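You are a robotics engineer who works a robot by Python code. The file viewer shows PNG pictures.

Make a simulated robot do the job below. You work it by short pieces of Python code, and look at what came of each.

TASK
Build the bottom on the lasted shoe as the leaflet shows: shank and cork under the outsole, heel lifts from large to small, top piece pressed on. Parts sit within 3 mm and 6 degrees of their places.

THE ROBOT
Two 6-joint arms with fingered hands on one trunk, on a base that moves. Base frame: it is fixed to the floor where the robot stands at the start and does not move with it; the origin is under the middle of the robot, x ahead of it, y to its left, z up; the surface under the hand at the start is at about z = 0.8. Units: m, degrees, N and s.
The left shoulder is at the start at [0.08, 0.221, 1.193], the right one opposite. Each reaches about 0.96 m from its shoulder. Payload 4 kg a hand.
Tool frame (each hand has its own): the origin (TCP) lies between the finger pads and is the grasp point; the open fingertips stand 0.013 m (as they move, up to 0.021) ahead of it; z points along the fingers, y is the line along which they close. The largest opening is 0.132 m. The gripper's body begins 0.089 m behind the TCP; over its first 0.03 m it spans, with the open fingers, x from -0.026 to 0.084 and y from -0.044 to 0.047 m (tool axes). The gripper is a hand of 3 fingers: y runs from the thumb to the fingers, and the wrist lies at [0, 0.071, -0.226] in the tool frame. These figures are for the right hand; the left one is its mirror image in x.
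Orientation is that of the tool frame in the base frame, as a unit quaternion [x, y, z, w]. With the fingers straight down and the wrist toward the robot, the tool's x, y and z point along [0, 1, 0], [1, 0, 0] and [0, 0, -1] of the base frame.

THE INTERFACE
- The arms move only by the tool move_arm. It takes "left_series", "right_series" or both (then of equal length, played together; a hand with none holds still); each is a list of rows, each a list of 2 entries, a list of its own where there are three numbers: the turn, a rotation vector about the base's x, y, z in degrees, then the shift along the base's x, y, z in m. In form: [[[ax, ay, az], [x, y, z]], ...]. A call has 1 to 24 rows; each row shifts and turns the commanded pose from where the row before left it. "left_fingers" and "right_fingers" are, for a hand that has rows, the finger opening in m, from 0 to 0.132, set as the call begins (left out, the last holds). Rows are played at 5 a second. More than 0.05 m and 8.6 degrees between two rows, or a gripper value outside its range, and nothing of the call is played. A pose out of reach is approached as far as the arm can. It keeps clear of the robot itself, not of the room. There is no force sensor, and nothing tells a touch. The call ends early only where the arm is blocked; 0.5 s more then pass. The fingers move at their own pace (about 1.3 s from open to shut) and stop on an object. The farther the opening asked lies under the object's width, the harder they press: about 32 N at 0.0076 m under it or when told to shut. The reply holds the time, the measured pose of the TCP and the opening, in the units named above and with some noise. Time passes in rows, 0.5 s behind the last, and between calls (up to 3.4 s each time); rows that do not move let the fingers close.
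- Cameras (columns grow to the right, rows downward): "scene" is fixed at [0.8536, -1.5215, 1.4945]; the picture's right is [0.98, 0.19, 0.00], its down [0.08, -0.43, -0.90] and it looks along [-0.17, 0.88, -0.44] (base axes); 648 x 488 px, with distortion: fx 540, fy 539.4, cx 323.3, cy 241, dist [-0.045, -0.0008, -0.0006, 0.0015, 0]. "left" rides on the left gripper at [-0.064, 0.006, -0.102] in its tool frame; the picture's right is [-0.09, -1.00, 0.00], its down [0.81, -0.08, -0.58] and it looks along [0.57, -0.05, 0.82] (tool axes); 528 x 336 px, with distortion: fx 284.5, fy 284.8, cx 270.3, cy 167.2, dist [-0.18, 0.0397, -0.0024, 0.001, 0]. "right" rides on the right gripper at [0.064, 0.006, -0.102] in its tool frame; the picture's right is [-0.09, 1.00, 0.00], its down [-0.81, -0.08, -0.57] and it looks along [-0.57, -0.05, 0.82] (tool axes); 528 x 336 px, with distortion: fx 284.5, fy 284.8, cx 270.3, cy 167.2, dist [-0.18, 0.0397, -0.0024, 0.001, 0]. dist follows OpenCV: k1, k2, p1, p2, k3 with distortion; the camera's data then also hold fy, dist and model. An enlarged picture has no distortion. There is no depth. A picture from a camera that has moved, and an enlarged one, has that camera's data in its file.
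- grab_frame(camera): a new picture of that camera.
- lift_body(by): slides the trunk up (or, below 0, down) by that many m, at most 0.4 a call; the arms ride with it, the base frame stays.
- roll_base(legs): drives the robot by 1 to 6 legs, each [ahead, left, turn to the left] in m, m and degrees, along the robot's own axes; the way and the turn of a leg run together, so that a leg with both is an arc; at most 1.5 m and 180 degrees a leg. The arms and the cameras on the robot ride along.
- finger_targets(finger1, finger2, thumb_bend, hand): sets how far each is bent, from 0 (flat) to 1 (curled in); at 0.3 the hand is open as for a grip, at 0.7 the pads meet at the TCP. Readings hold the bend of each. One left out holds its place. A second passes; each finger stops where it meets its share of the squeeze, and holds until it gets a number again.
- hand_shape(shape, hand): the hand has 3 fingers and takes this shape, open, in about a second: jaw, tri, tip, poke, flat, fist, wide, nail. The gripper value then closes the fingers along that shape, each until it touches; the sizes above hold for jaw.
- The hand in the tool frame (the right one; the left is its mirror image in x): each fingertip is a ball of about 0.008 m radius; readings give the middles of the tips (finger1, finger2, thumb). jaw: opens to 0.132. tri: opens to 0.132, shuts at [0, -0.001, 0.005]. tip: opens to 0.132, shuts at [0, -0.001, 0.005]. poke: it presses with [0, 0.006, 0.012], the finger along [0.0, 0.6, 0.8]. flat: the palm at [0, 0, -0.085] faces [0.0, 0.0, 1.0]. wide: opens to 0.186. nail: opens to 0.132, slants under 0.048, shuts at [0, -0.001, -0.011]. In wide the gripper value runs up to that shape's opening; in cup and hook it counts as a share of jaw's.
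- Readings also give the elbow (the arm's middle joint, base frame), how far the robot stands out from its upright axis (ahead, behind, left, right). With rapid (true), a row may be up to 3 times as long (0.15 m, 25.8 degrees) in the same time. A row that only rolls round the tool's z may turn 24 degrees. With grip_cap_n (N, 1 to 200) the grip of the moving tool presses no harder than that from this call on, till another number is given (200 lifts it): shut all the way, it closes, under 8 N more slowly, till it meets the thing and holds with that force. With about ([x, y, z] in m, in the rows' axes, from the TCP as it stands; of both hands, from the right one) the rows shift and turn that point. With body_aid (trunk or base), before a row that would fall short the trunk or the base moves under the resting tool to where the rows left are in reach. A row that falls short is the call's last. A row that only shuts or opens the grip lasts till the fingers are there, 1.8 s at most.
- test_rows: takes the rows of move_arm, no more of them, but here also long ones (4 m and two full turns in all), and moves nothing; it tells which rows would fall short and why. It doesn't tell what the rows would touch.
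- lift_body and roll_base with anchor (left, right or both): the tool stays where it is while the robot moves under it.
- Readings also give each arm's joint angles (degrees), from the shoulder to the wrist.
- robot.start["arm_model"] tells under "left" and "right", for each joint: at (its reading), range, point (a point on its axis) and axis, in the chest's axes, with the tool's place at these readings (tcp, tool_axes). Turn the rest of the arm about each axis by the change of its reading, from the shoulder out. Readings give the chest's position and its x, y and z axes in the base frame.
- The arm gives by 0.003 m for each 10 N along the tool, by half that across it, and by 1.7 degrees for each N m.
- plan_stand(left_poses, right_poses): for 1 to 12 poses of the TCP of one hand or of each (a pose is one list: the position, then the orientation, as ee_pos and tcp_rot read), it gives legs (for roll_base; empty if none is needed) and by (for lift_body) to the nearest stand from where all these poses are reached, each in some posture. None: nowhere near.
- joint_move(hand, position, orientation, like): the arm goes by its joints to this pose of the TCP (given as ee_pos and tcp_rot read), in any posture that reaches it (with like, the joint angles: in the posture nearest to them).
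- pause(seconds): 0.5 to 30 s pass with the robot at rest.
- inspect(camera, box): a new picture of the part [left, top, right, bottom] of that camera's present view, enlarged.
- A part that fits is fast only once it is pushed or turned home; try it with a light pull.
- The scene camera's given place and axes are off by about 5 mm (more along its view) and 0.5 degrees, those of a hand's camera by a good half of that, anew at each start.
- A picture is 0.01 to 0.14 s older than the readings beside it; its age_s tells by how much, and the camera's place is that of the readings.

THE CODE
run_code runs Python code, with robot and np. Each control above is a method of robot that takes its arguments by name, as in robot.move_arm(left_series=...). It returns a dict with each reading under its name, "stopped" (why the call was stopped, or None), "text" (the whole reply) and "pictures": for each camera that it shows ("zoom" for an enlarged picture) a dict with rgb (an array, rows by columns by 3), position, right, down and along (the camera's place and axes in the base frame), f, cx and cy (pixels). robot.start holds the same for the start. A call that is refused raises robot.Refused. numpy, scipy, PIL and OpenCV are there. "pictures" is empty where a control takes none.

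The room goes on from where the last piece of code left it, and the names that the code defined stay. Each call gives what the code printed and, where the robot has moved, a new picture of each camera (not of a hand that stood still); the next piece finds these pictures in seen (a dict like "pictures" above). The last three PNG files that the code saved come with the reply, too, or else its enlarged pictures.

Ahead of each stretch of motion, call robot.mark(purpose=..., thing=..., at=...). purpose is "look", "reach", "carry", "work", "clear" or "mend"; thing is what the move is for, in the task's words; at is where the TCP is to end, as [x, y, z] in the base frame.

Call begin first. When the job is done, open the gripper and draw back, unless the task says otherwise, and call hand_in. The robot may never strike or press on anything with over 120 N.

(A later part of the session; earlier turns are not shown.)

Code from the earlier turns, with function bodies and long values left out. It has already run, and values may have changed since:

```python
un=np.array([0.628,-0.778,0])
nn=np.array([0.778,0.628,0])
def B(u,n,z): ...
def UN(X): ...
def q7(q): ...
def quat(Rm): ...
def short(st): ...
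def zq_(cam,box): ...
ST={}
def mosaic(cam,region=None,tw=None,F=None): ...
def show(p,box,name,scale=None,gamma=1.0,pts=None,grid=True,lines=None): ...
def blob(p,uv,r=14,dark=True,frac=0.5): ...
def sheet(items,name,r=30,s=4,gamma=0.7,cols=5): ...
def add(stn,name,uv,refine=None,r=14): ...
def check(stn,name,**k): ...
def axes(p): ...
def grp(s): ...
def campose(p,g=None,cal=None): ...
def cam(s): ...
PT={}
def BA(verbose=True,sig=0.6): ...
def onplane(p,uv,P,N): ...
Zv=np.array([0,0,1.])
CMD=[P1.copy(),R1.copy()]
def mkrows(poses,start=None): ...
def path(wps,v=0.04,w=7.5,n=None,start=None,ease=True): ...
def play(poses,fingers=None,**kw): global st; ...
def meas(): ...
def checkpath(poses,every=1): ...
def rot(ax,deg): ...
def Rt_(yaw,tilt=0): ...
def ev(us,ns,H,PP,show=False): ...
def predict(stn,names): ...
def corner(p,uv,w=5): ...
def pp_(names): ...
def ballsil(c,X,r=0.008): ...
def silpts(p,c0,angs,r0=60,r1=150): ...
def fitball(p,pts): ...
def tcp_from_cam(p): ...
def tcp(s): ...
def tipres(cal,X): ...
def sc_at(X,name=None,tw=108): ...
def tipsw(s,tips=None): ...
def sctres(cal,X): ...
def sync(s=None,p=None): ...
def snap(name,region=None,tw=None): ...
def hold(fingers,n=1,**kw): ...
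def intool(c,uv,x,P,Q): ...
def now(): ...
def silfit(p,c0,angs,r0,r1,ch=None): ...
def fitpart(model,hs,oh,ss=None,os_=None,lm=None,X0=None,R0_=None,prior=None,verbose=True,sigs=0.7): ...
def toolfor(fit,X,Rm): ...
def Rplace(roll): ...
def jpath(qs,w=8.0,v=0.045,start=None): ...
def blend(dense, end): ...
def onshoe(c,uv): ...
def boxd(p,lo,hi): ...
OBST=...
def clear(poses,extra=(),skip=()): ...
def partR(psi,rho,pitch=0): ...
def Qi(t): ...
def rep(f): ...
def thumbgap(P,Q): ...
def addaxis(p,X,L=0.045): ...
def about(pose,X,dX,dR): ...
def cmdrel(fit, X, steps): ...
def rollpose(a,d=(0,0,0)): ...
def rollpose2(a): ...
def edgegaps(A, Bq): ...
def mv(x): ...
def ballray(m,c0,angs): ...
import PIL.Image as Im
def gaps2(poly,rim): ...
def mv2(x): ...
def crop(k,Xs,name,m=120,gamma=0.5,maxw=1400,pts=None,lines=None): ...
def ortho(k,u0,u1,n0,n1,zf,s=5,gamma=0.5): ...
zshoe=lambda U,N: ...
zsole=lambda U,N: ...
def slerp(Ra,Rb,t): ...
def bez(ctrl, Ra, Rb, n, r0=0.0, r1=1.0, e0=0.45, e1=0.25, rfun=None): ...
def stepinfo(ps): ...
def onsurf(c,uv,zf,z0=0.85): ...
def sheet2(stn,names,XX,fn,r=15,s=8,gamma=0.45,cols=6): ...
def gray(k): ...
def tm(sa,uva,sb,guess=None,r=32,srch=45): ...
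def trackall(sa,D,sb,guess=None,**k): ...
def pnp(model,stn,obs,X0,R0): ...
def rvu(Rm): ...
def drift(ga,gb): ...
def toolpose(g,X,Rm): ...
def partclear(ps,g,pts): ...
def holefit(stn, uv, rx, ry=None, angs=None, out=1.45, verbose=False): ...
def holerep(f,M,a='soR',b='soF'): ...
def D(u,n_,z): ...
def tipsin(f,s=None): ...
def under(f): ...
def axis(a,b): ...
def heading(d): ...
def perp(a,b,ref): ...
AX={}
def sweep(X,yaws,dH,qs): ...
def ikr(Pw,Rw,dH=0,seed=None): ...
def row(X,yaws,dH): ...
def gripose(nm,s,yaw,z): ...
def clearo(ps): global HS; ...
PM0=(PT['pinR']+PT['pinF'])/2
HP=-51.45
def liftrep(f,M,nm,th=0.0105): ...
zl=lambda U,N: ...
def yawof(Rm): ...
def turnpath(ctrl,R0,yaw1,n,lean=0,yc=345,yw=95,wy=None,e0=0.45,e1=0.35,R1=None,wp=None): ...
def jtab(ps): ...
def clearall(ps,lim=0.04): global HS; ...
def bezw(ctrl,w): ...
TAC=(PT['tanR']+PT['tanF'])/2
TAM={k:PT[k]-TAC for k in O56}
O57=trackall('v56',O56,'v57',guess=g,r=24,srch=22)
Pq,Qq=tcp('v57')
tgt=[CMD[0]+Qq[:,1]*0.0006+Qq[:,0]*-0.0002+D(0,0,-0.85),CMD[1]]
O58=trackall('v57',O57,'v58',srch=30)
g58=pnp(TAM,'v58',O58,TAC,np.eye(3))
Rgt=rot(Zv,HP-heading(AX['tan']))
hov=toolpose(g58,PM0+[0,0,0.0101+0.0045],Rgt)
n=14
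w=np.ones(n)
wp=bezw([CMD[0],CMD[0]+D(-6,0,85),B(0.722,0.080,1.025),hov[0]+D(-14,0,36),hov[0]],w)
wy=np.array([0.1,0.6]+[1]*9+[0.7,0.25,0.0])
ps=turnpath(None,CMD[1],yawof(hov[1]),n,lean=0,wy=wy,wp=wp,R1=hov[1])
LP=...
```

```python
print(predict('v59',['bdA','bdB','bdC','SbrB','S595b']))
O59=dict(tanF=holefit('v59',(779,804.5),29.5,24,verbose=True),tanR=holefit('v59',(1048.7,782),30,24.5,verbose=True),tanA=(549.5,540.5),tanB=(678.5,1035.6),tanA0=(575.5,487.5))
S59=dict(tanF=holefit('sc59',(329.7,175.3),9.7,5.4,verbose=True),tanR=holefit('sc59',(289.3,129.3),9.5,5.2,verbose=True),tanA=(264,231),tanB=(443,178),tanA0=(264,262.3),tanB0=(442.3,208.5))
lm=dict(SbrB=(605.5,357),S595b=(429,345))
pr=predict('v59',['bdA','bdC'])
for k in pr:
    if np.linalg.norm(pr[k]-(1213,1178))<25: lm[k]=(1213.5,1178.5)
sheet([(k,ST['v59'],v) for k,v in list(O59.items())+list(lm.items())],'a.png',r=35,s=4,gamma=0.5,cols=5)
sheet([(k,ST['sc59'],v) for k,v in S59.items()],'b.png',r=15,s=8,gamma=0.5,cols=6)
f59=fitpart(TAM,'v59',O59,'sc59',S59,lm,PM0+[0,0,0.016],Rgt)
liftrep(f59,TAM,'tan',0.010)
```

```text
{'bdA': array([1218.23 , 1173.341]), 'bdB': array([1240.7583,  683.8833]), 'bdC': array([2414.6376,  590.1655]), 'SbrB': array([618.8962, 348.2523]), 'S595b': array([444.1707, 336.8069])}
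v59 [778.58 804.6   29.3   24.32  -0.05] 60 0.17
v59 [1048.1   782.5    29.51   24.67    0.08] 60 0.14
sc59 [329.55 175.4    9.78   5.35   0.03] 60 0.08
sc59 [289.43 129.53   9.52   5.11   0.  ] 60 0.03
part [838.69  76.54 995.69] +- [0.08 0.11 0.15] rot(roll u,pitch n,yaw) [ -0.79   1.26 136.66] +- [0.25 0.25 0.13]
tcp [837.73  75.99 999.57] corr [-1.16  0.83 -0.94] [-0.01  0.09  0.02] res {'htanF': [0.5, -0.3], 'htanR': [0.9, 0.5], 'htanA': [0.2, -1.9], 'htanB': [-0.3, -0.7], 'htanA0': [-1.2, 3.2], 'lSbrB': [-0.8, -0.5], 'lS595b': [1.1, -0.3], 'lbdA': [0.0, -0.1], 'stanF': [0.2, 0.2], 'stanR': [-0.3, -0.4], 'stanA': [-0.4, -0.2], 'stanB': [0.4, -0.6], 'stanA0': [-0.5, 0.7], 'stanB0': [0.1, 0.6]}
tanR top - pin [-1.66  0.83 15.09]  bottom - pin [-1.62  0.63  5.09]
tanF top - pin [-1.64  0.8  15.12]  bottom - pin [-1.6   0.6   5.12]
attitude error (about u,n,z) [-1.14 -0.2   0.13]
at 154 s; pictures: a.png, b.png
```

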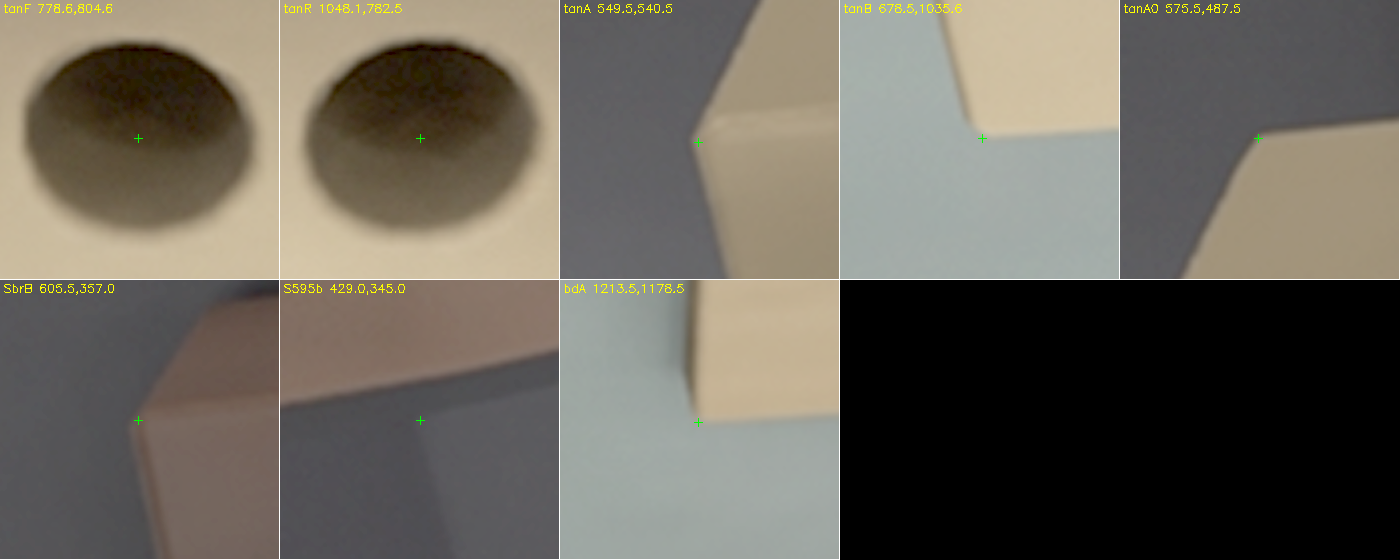

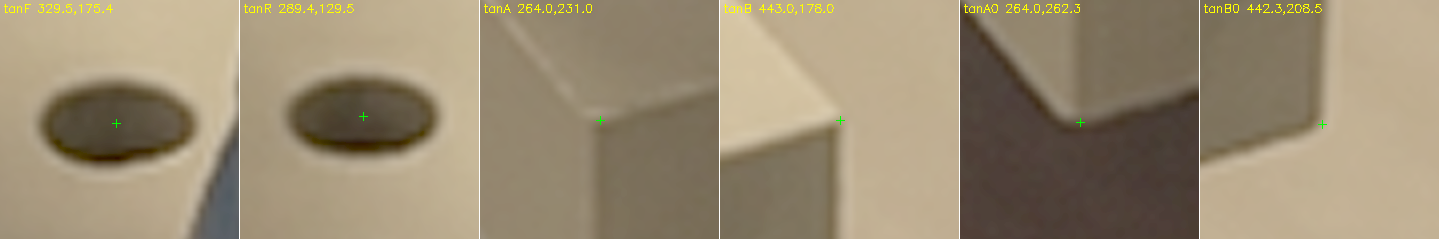

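```python
Xm=f59['X']+f59['R']@np.array([0,0,-0.005])
p1=about(CMD,Xm,D(1.63,-0.72,-1.2),rot(Zv,-0.13)@rot(nn,0.15)@rot(un,0.9))
ps=[p1]+[[p1[0]+D(0,0,-dz),p1[1]] for dz in (2.8,6,10.5,15)]
play(ps)
snap('v60',(110,10,430,300)); sc_at(B(0.845,0.076,0.975),'sc60')
O60=trackall('v59',O59,'v60',srch=25)
print(np.round(np.array([O60[k]-O59[k] for k in O59]),1).tolist())
show(ST['sc60'],(100,20,540,380),'b.png',scale=3,gamma=0.6)
sheet([(k,ST['v60'],O59[k]) for k in ['tanF','tanR']],'a.png',r=60,s=4,gamma=0.5,cols=2)
```

```text
t 156.0 stopped None UN [0.8386 0.074  0.9827] rot [ 0.0106  0.0122 -0.9999] yaw 128.65 grip 0.0517 q [  62.6   15.1   83.9  -23.9  -66.8 -139.7] H 1.5452
   tips [[0.012, 0.0339, 0.0051], [-0.0115, 0.034, 0.0053], [0.0001, -0.0351, 0.0043]] [0.54, 0.54, 0.55] | 
   meas-cmd mm(u,n,z) [-2.04 -0.56 -0.12] deg [-0.13 -0.    0.03]
v60 (1606, 1820, 3) tcp [839.8274  74.6054 982.5423] cmd [840.6691  74.5338 982.8176]
tanF [775.9 801.8] 0.72 | tanR [1045.1  782.1] 0.68 | tanA [549.2 537.2] 0.99 | tanB [ 676.6 1032.8] 0.98 | tanA0 [575.9 484.8] 0.99 | 
[[-2.7, -2.8], [-3.0, -0.4], [-0.3, -3.3], [-1.9, -2.8], [0.4, -2.7]]
at 156 s; pictures: scene, right, b.png, a.png
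```

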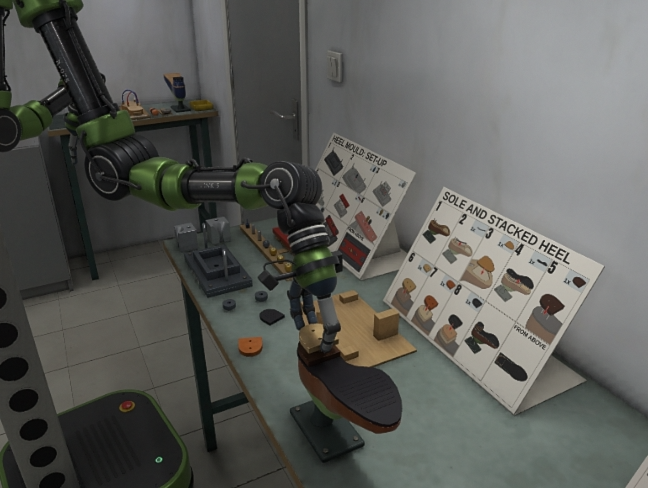

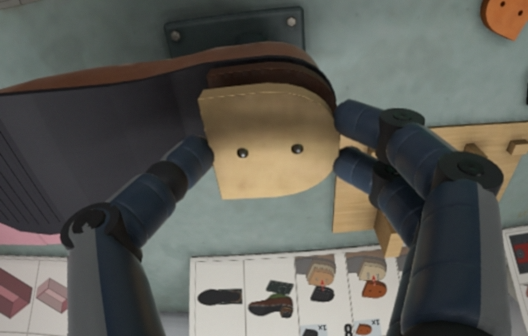

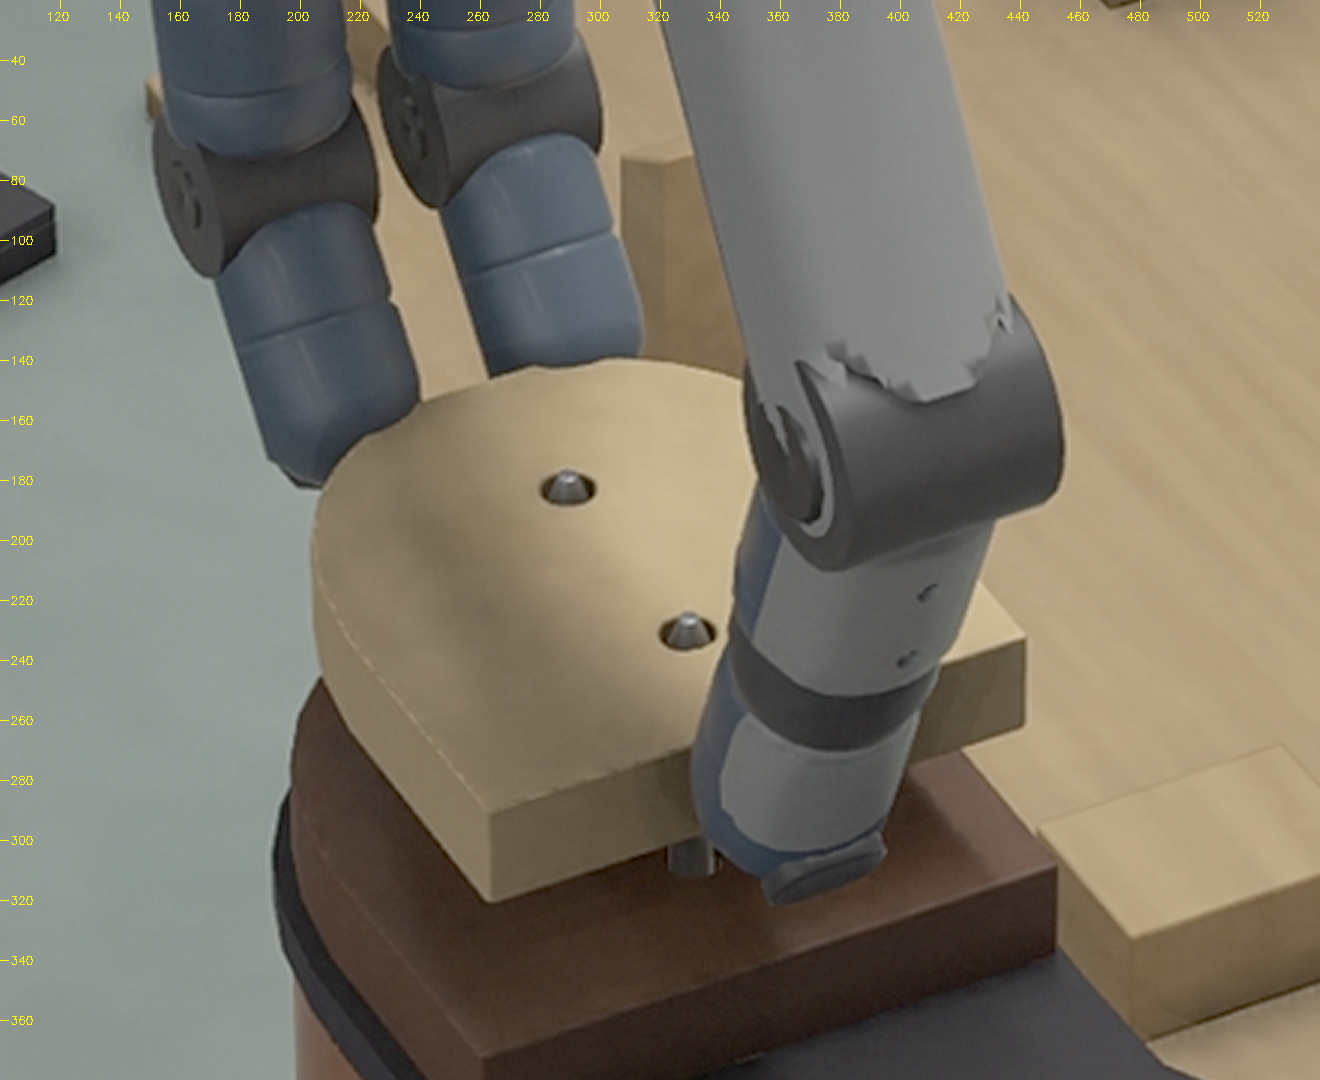

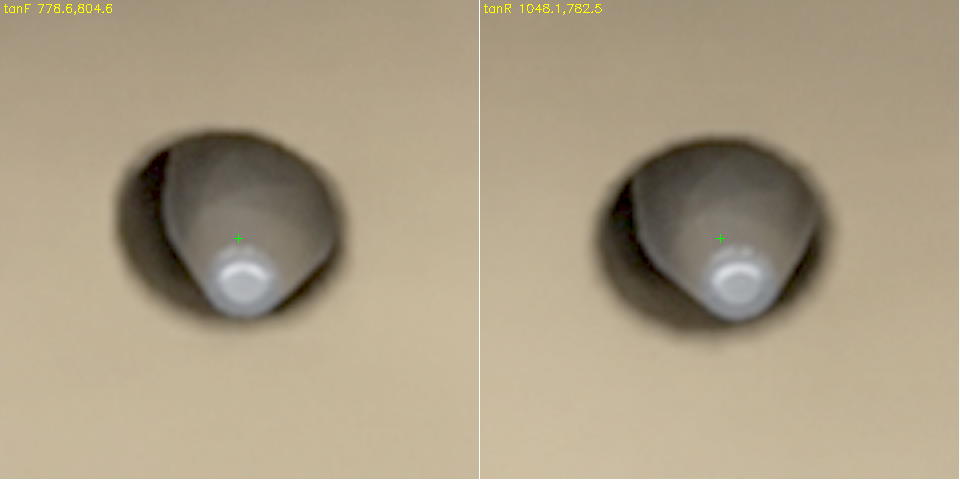

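```python
p1=[CMD[0]+D(-0.35,0.25,-3),CMD[1]]
ps=[p1]+[[p1[0]+D(0,0,-dz),p1[1]] for dz in (5.5,10,12.6,13.7)]
play(ps)
snap('v61',(110,10,430,300)); sc_at(B(0.845,0.076,0.975),'sc61')
show(ST['sc61'],(100,60,540,420),'b.png',scale=3,gamma=0.6)
Im.fromarray((255*(ST['v61']['rgb']/255.)**0.7).astype(np.uint8)).save('a.png')
```

```text
t 157.2 stopped None UN [0.8393 0.0747 0.9679] rot [ 0.0124  0.0128 -0.9998] yaw 128.65 grip 0.0517 q [  62.6   15.1   81.3  -24.4  -64.4 -138.4] H 1.5453
   tips [[0.012, 0.0339, 0.0051], [-0.0124, 0.0355, 0.0048], [0.0001, -0.0337, 0.0039]] [0.54, 0.54, 0.55] | 
   meas-cmd mm(u,n,z) [-0.99 -0.1   1.78] deg [-0.03 -0.04  0.02]
v61 (1606, 1820, 3) tcp [840.2185  77.0376 967.563 ] cmd [840.3192  74.7837 966.1176]
at 157 s; pictures: scene, right, b.png, a.png
```

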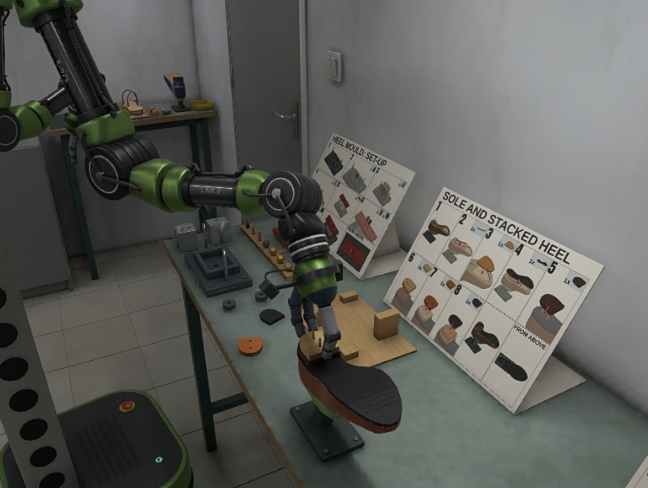

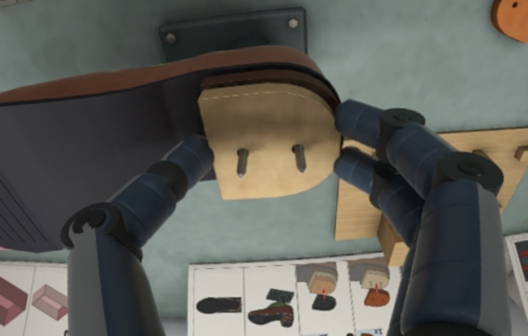

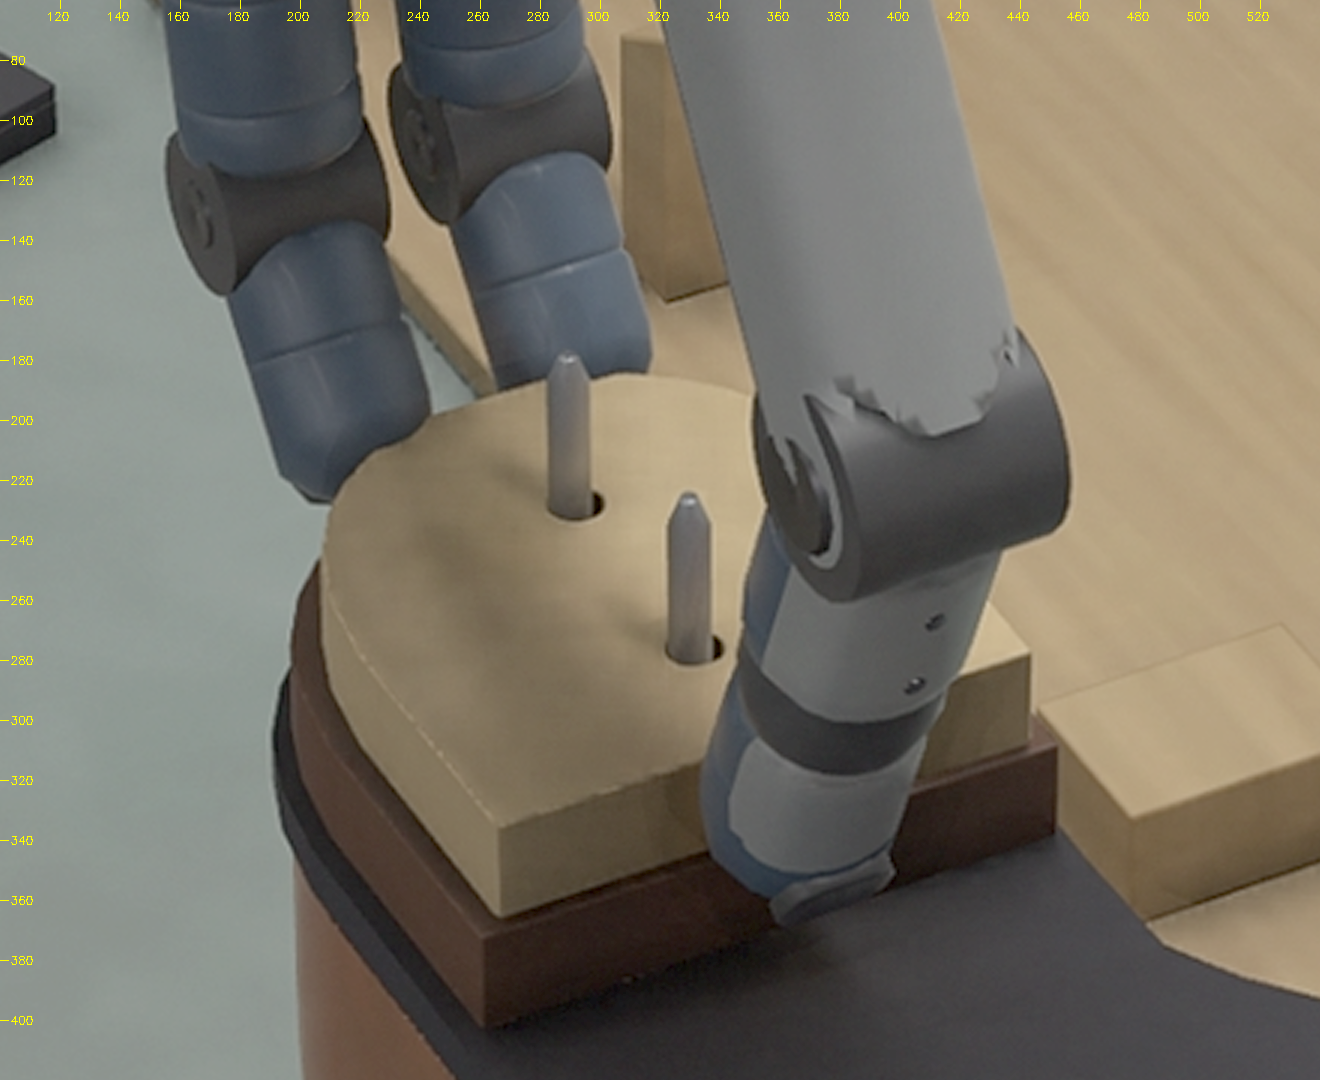

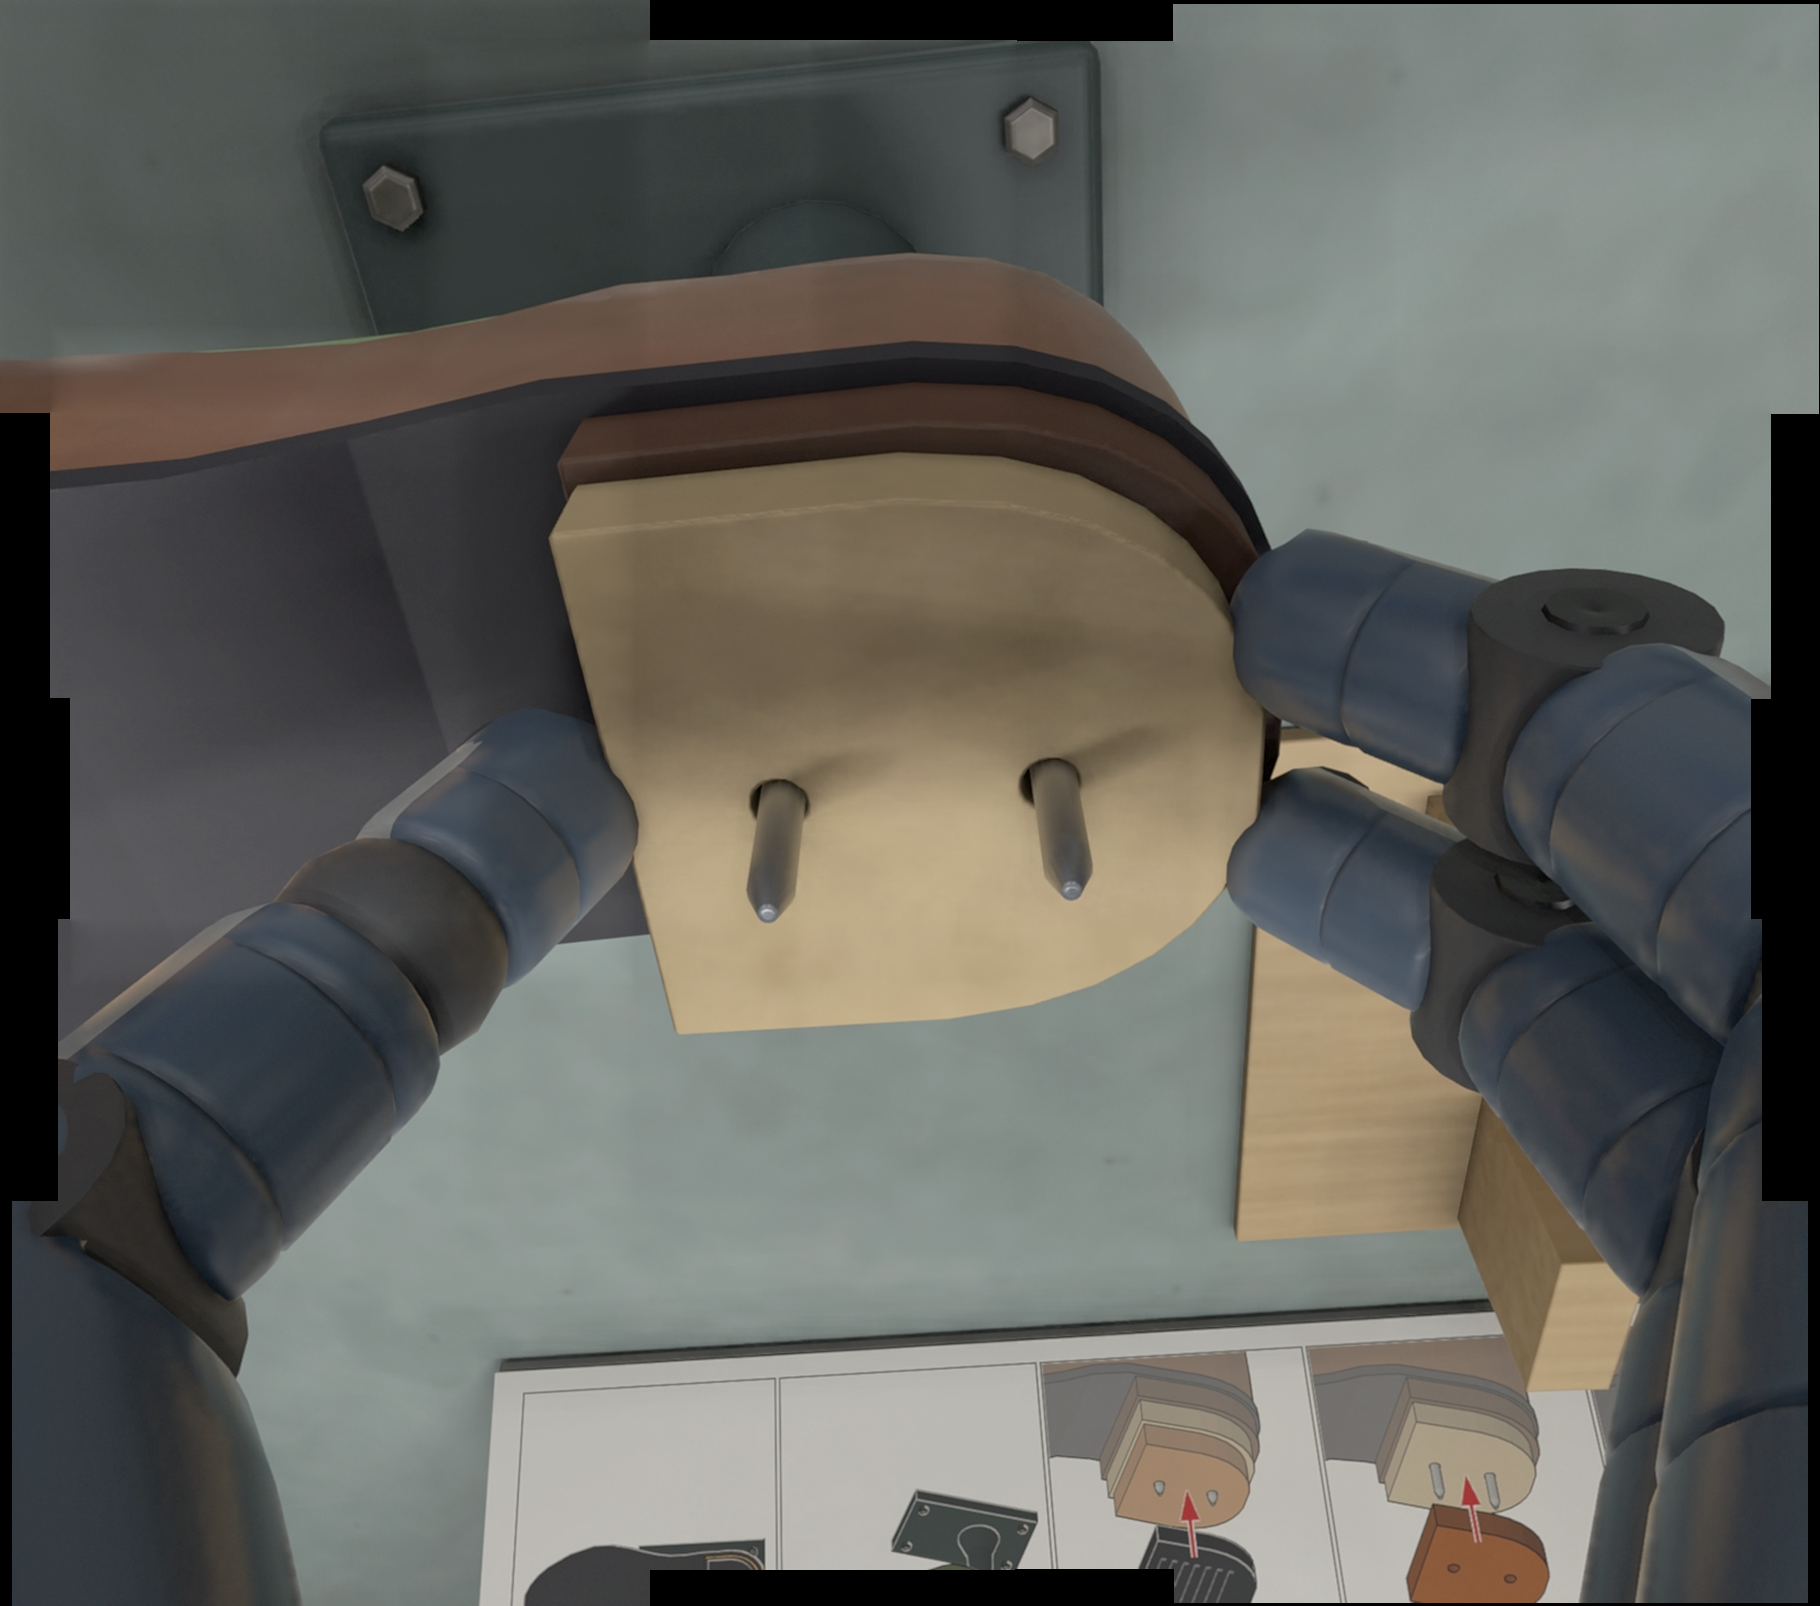

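```python
O61=dict(tanA=(549.3,537.8),tanB=(678,1034.5),tanF=holefit('v61',(779,803),29.5,24,angs=np.r_[150:400:6],verbose=True),tanR=holefit('v61',(1049.5,783),30,24.5,angs=np.r_[140:380:6],verbose=True))
S61=dict(tanF=(331.5,276),tanR=(292,227.8),tanA=(266.5,335),tanB=(443.7,277.5),tanA0=(266.5,365.5))
lm=dict(pinF=(767,911.5),pinR=(1072,888),SbrB=(558,464),S595b=(349,439),bdA=(1238,1241))
f61=fitpart(TAM,'v61',O61,'sc61',S61,lm,PM0+[0,0,-0.017],Rgt)
liftrep(f61,TAM,'tan',0.010)
for k in ('tanA','tanB'): PT['S'+k]=f61['X']+f61['R']@TAM[k];print(np.round(UN(PT['S'+k])*1000,1))
OBST['heel']=((0.800,0.043,0.8),(0.870,0.108,0.964));OBST['heel2']=((0.87,0.043,0.8),(0.885,0.108,0.947))
yor=heading(AX['or'])+270
Gor=gripose('or',0.0190,yor,0.8143)
n=20
w=np.ones(n);w[:2]=(0.5,0.8);w[-5:]=(0.85,0.7,0.55,0.4,0.2)
wp=bezw([CMD[0],CMD[0]+D(0,0,50),CMD[0]+D(-60,-5,62),B(0.66,0.05,0.93),Gor[0]+D(0,0,55),Gor[0]],w)
wy=np.array([0,0.1,0.5,0.7,0.8,0.9]+[1]*9+[0.9,0.7,0.35,0.05,0])
ps=turnpath(None,CMD[1],yor,n,lean=7,yc=400,yw=45,wy=wy,wp=wp)
jtab(ps);print([(float(a),float(b)) for a,b in stepinfo(ps)]);print(clearall(ps))
```

```text
v61 [779.42 803.74  30.94  25.61  -0.09] 42 0.18
v61 [1050.07  784.12   31.91   27.26    0.06] 40 0.14
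part [840.67  76.05 964.56] +- [0.07 0.09 0.14] rot(roll u,pitch n,yaw) [  0.18   0.45 136.52] +- [0.26 0.28 0.14]
tcp [839.8   75.68 968.01] corr [-1.31 -0.53  0.45] [ 0.   -0.01 -0.07] res {'htanA': [-0.1, -0.9], 'htanB': [-0.0, -0.5], 'htanF': [-0.2, 0.1], 'htanR': [0.2, -0.5], 'lpinF': [1.0, 1.3], 'lpinR': [-1.0, 1.2], 'lSbrB': [0.8, -2.6], 'lS595b': [-0.6, 1.6], 'lbdA': [-0.1, 0.1], 'stanF': [0.4, 0.1], 'stanR': [0.1, -0.3], 'stanA': [0.1, -0.4], 'stanB': [0.3, -0.3], 'stanA0': [0.3, -0.1]}
tanR top - pin [  0.33   0.37 -15.95]  bottom - pin [  0.29   0.32 -25.95]
tanF top - pin [  0.35   0.27 -16.12]  bottom - pin [  0.3    0.23 -26.11]
attitude error (about u,n,z) [-0.27  0.26 -0.02]
[866.6  49.5 964.6]
[867.  102.3 964.4]
0 [840  75 977] 489 lean 1.1 [  62   15   82  -24  -66 -139] 
1 [836  74 994] 488 lean 1.0 [  62   15   86  -24  -69 -139] 
2 [ 822   73 1011] 484 lean 1.0 [  61   14   90  -27  -74 -136] 
3 [ 800   71 1015] 478 lean 1.0 [  59   12   93  -30  -79 -130] 
4 [ 779   68 1010] 472 lean 0.9 [  57   10   95  -33  -83 -123] 
5 [ 758   65 1001] 465 lean 0.8 [  54    9   95  -36  -87 -115] 
6 [739  63 990] 457 lean 0.8 [  52    8   95  -39  -92 -107] 
7 [721  60 978] 449 lean 0.7 [ 51   7  94 -40 -97 -98] 
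8 [704  57 964] 441 lean 0.7 [  49    6   93  -40 -101  -90] 
9 [686  55 951] 434 lean 1.4 [  48    5   92  -39 -105  -80] 
10 [669  53 936] 426 lean 3.0 [  46    4   91  -38 -108  -71] 
11 [653  51 922] 418 lean 4.8 [  45    2   91  -35 -110  -61] 
12 [637  49 907] 410 lean 6.4 [  44    1   90  -31 -111  -51] 
13 [622  47 890] 402 lean 7.1 [  44    0   88  -26 -112  -41] 
14 [609  46 872] 395 lean 5.9 [  44    1   84  -21 -114  -32] 
15 [602  45 855] 387 lean 2.7 [  44    3   78  -17 -115  -25] X 0.002
16 [597  45 840] 382 lean 0.8 [  45    5   72  -13 -115  -20] 
17 [595  45 828] 379 lean 0.1 [  45    7   69  -11 -114  -17] 
18 [595  45 819] 379 lean 0.0 [  45    7   66  -11 -112  -16] 
19 [595  45 814] 379 lean 0.0 [  45    8   65  -11 -111  -16] 
[(11.1, 0.0), (17.7, 0.8), (21.8, 3.9), (21.9, 5.5), (22.2, 6.3), (22.2, 7.1), (22.2, 7.9), (22.2, 7.9), (22.2, 7.9), (22.2, 7.9), (22.2, 8.0), (22.2, 8.1), (22.2, 8.0), (22.2, 7.9), (22.2, 8.0), (18.9, 7.7), (15.5, 5.8), (12.2, 2.8), (8.9, 0.4), (4.4, 0.0)]
{'bench': (-0.002, 19, (-0.012, 0.042, 0.005)), 'heel': (-0.003, 0, (0.012, 0.042, 0.005)), 'waist': (-0.0, 0, (0, -0.042, 0.004)), 'fore': (0.023, 0, (0, -0.047, -0.015)), 'pins': (0.013, 1, (0, -0.042, 0.004)), 'orange': (-0.005, 19, (-0.012, 0.042, 0.005)), 'heel2': (0.015, 0, (0, -0.042, 0.004))}
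at 157 s; pictures: none, as the robot has not moved
```

```python
def leanify(ps,lams):
    out=[]
    for (p_,r_),lam in zip(ps,lams):
        d=p_-B(0.385,-0.215,0);d[2]=0;d/=np.linalg.norm(d)
        out.append([p_,rot(np.cross(d,Zv),lam)@r_])
    return out
ps0=turnpath(None,CMD[1],yor,n,lean=0,wy=wy,wp=wp)
ps=leanify(ps0,[0]*8+[0.5,2,4,6,7.5,8.5,8.5,7,4.7,2.5,0.7,0])
jtab(ps);print(max(s[1] for s in stepinfo(ps)))
robot.mark(purpose="clear",thing="middle heel lift (tan)",at=[float(x) for x in np.round(CMD[0]+[0,0,0.04],4)])
hold(0.061,grip_cap_n=200)
sc_at(B(0.845,0.076,0.975),'sc62')
print(trackall('sc61',S61,'sc62',r=10,srch=8))
show(ST['sc62'],(180,160,480,420),'b.png',scale=4.5,gamma=0.6)
```

```text
0 [840  75 977] 489 lean 1.1 [  62   15   82  -24  -66 -139] 
1 [836  74 994] 488 lean 1.0 [  62   15   86  -24  -69 -139] 
2 [ 822   73 1011] 484 lean 1.0 [  61   14   90  -27  -74 -136] 
3 [ 800   71 1015] 478 lean 1.0 [  59   12   93  -30  -79 -130] 
4 [ 779   68 1010] 472 lean 0.9 [  57   10   95  -33  -83 -123] 
5 [ 758   65 1001] 465 lean 0.8 [  54    9   95  -36  -87 -115] 
6 [739  63 990] 457 lean 0.8 [  52    8   95  -39  -92 -107] 
7 [721  60 978] 449 lean 0.7 [ 51   7  94 -40 -97 -98] 
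8 [704  57 964] 441 lean 1.0 [  49    6   93  -40 -101  -89] 
9 [686  55 951] 434 lean 2.3 [  48    4   92  -39 -104  -80] 
10 [669  53 936] 426 lean 4.3 [  46    3   92  -38 -107  -70] 
11 [653  51 922] 418 lean 6.2 [  45    1   92  -35 -109  -60] 
12 [637  49 907] 410 lean 7.7 [  44    0   91  -31 -110  -50] 
13 [622  47 890] 403 lean 8.6 [  44   -1   89  -26 -111  -40] 
14 [609  46 872] 395 lean 8.6 [  43   -1   86  -21 -112  -31] 
15 [602  45 855] 387 lean 7.1 [  44    0   82  -16 -112  -24] 
16 [597  45 840] 382 lean 4.7 [  44    3   76  -13 -112  -19] 
17 [595  45 828] 379 lean 2.5 [  45    5   71  -11 -112  -16] 
18 [595  45 819] 379 lean 0.7 [  45    7   67  -11 -112  -16] 
19 [595  45 814] 379 lean 0.0 [  45    8   65  -11 -111  -16] 
8.1
t 158.3 stopped None UN [0.8406 0.0746 0.9662] rot [ 0.0118  0.0147 -0.9998] yaw 128.65 grip 0.0608 q [  62.6   15.1   81.1  -24.4  -64.3 -138.4] H 1.5452
   tips [[0.0117, 0.0374, 0.0046], [-0.0119, 0.0375, 0.0056], [0.0003, -0.04, 0.0038]] [0.52, 0.52, 0.52] | 
   meas-cmd mm(u,n,z) [ 0.23 -0.18  0.08] deg [0.01 0.07 0.03]
tanF [331.5 276. ] 0.97 | tanR [292.  227.7] 0.99 | tanA [266.3 335.2] 1.0 | tanB [444.  277.6] 0.95 | tanA0 [266.3 365.3] 0.99 | 
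{'tanF': array([331.4734, 275.9511]), 'tanR': array([291.9601, 227.7456]), 'tanA': array([266.2986, 335.1845]), 'tanB': array([444.0142, 277.592 ]), 'tanA0': array([266.2924, 365.3366])}
at 158 s; pictures: scene, right, b.png
```

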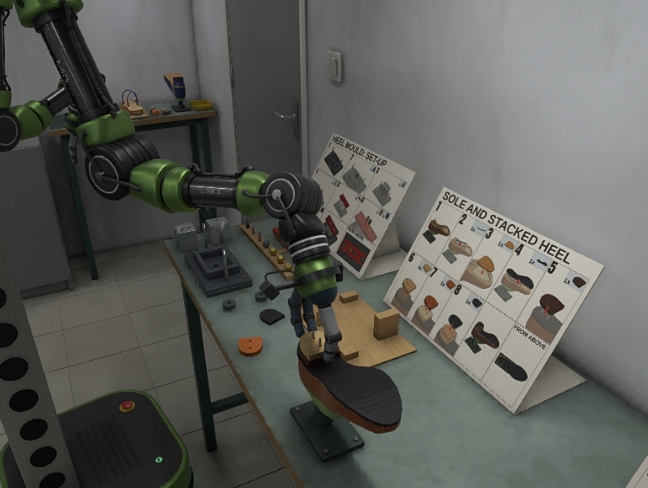

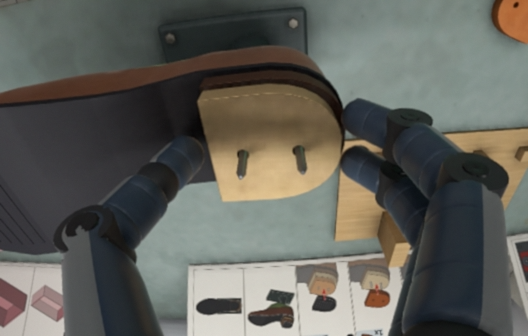

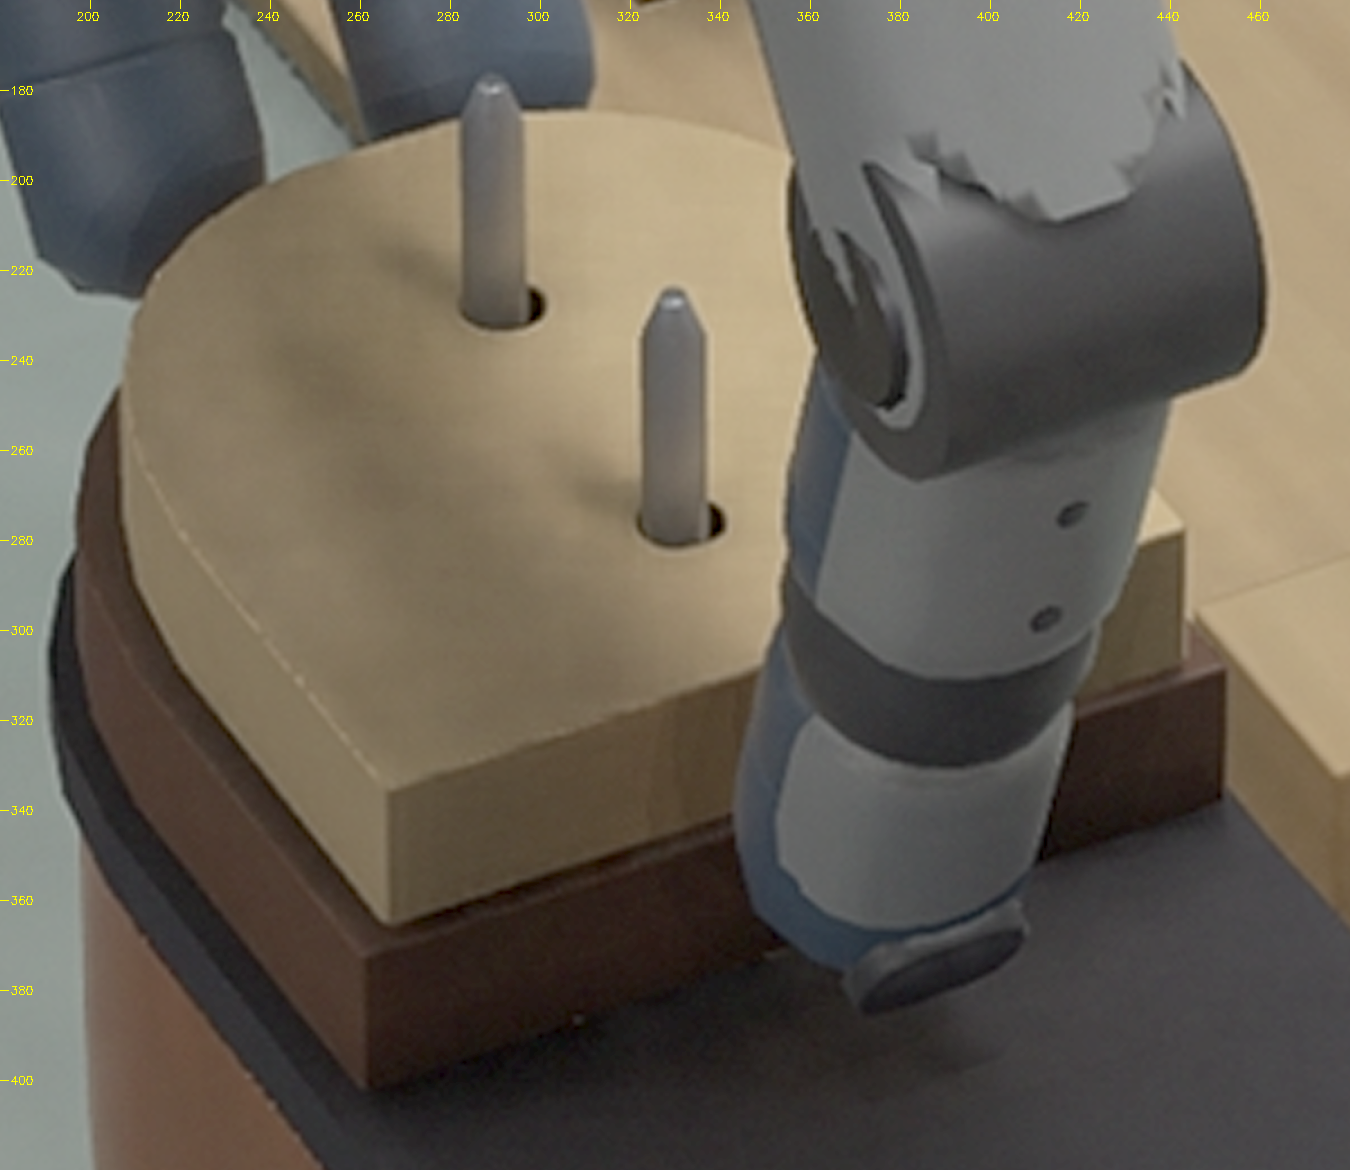

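```python
robot.mark(purpose="reach",thing="smallest heel lift (orange)",at=[float(x) for x in np.round(Gor[0],4)])
play(ps)
snap('v63',(130,20,430,250))
c=cam('v63');g=predict('v63',['orF','orR','orA','orB','topA','topB']);print(g)
Im.fromarray((255*(ST['v63']['rgb']/255.)**0.7).astype(np.uint8)).save('a.png')
```

```text
t 162.7 stopped None UN [0.5941 0.0448 0.816 ] rot [ 0.0056  0.0009 -1.    ] yaw 18.55 grip 0.0608 q [  44.7    7.    66.1  -10.5 -111.4  -15.6] H 1.5452
   tips [[0.0117, 0.0374, 0.0046], [-0.0119, 0.0377, 0.0052], [0.0003, -0.04, 0.0038]] [0.52, 0.52, 0.52] | 
   meas-cmd mm(u,n,z) [-0.71  0.19  1.7 ] deg [ 0.28 -0.16 -0.11]
v63 (1250, 1676, 3) tcp [594.6402  45.4823 816.1874] cmd [594.8005  44.6306 814.3   ]
{'orF': array([778.4413, 665.8144]), 'orR': array([801.451 , 879.7077]), 'orA': array([1057.2804,  507.4992]), 'orB': array([475.129 , 559.1475]), 'topA': array([ 2197.6157, -1123.8655]), 'topB': array([1387.4271, -305.1068])}
at 163 s; pictures: scene, right, a.png
```

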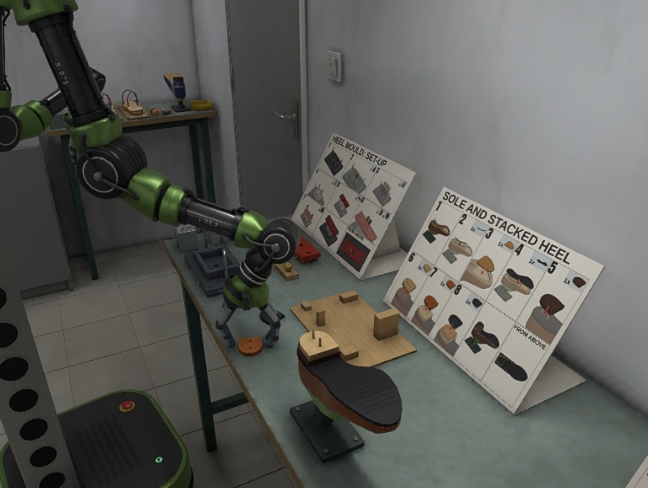

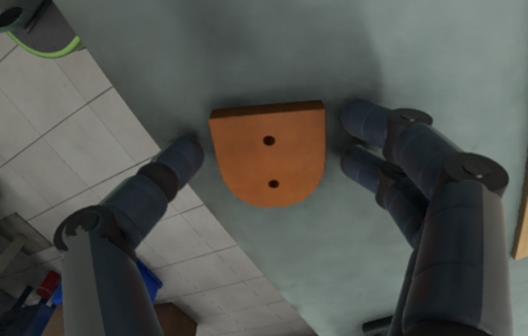

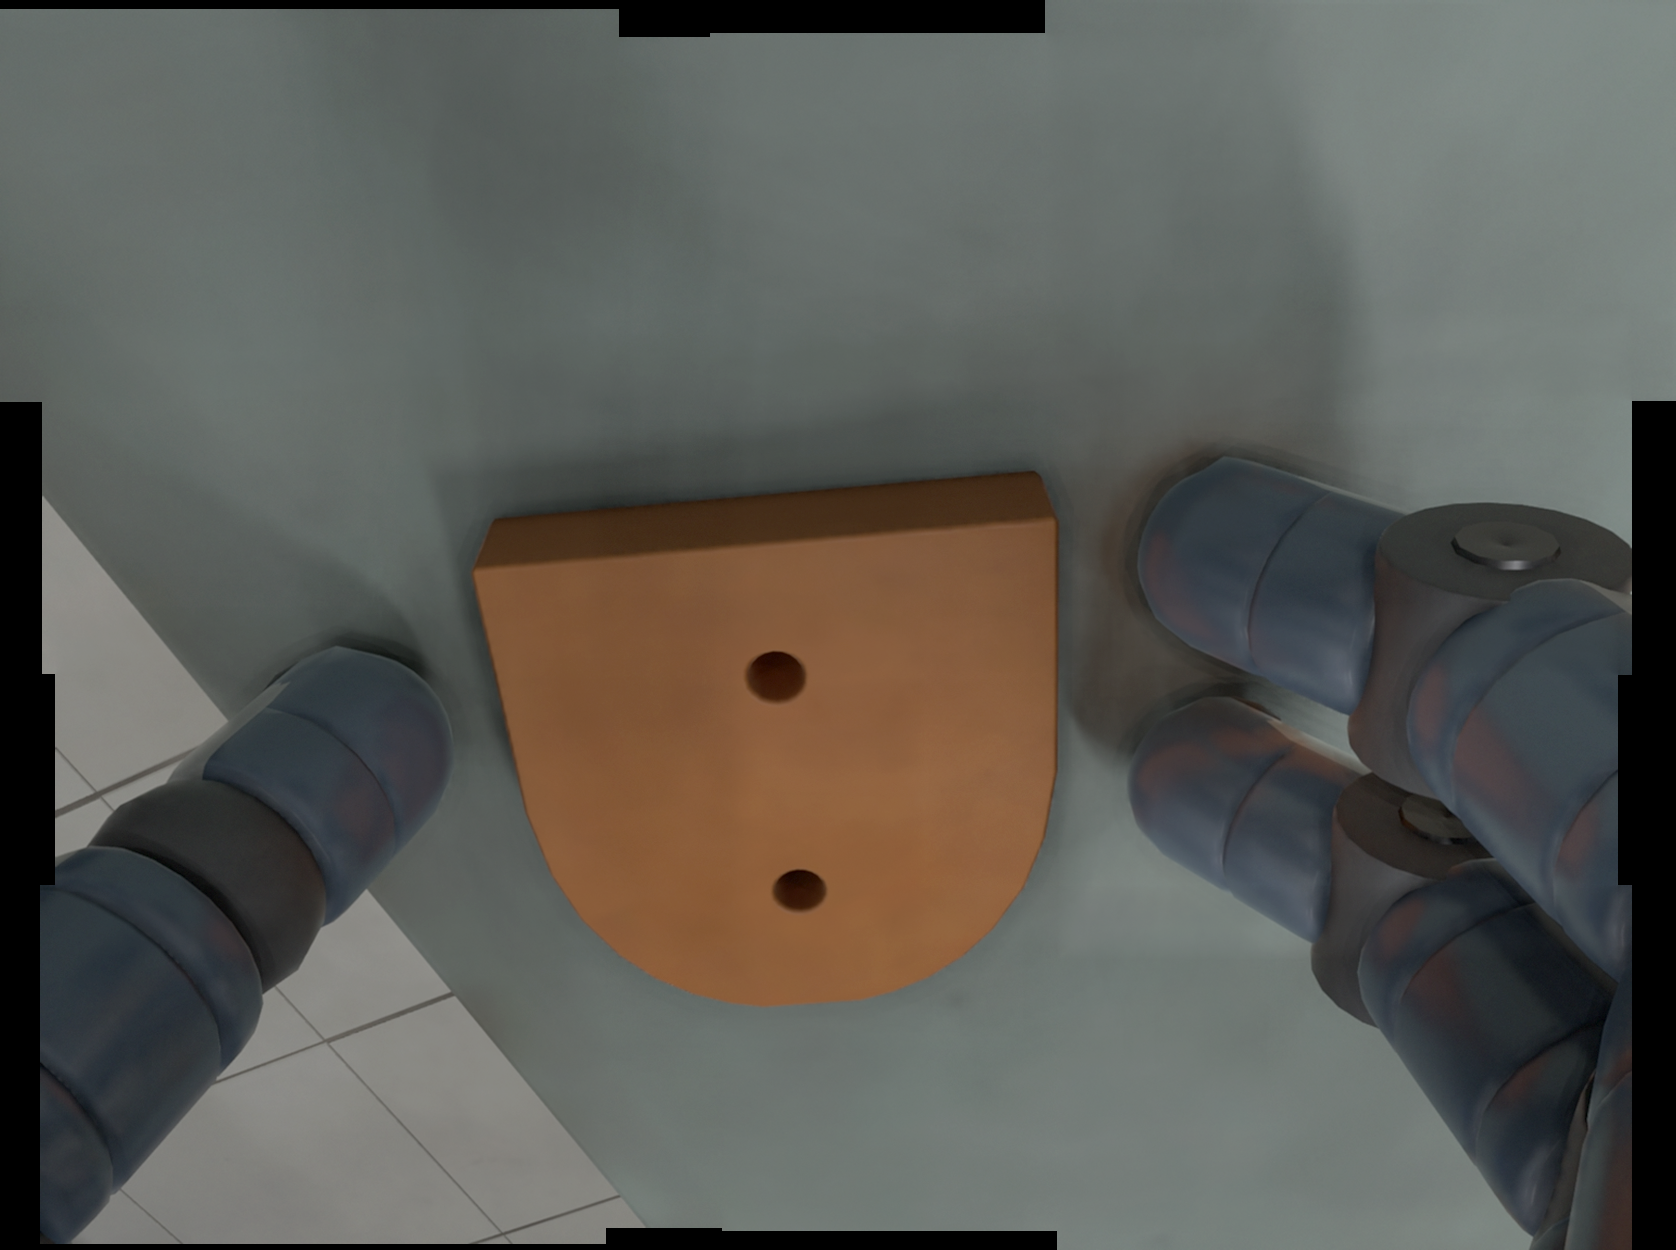

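```python
O63=dict(orF=holefit('v63',(776,677),31,26,verbose=True),orR=holefit('v63',(799.5,890.5),27.5,21.3,verbose=True),orA=(1057.5,518),orB=(473,571.5))
for k,v in O63.items(): add('v63',k,v)
check('v63','a.png')
BA(verbose=False)
Pq,Qq=tcp('v63');print(np.round(UN(Pq)*1000,2),np.round(Qq[2],4),heading(Qq[:,1]))
for k in O63: print(k,np.round(UN(PT[k])*1000,1),np.round(Qq.T@(PT[k]-Pq)*1000,2))
sc_at(B(0.596,0.045,0.815),'sc63');show(ST['sc63'],(100,60,540,420),'b.png',scale=3,gamma=0.6)
```

```text
v63 [775.55 676.77  30.43  25.83  -0.01] 60 0.15
v63 [799.02 890.3   26.94  21.04   0.01] 60 0.09
[594.35  45.82 815.55] [-0.0048  0.0045 -1.    ] 18.566076404909644
orF [590.3  46.3 810.3] [ 3.99 -1.01  5.28]
orR [612.8  38.  810.2] [-19.97  -0.98   5.41]
orA [586.9  73.3 810.2] [16.55 23.16  5.41]
orB [570.3  27.9 810.2] [ 16.35 -25.17   5.19]
at 163 s; pictures: a.png, b.png
```

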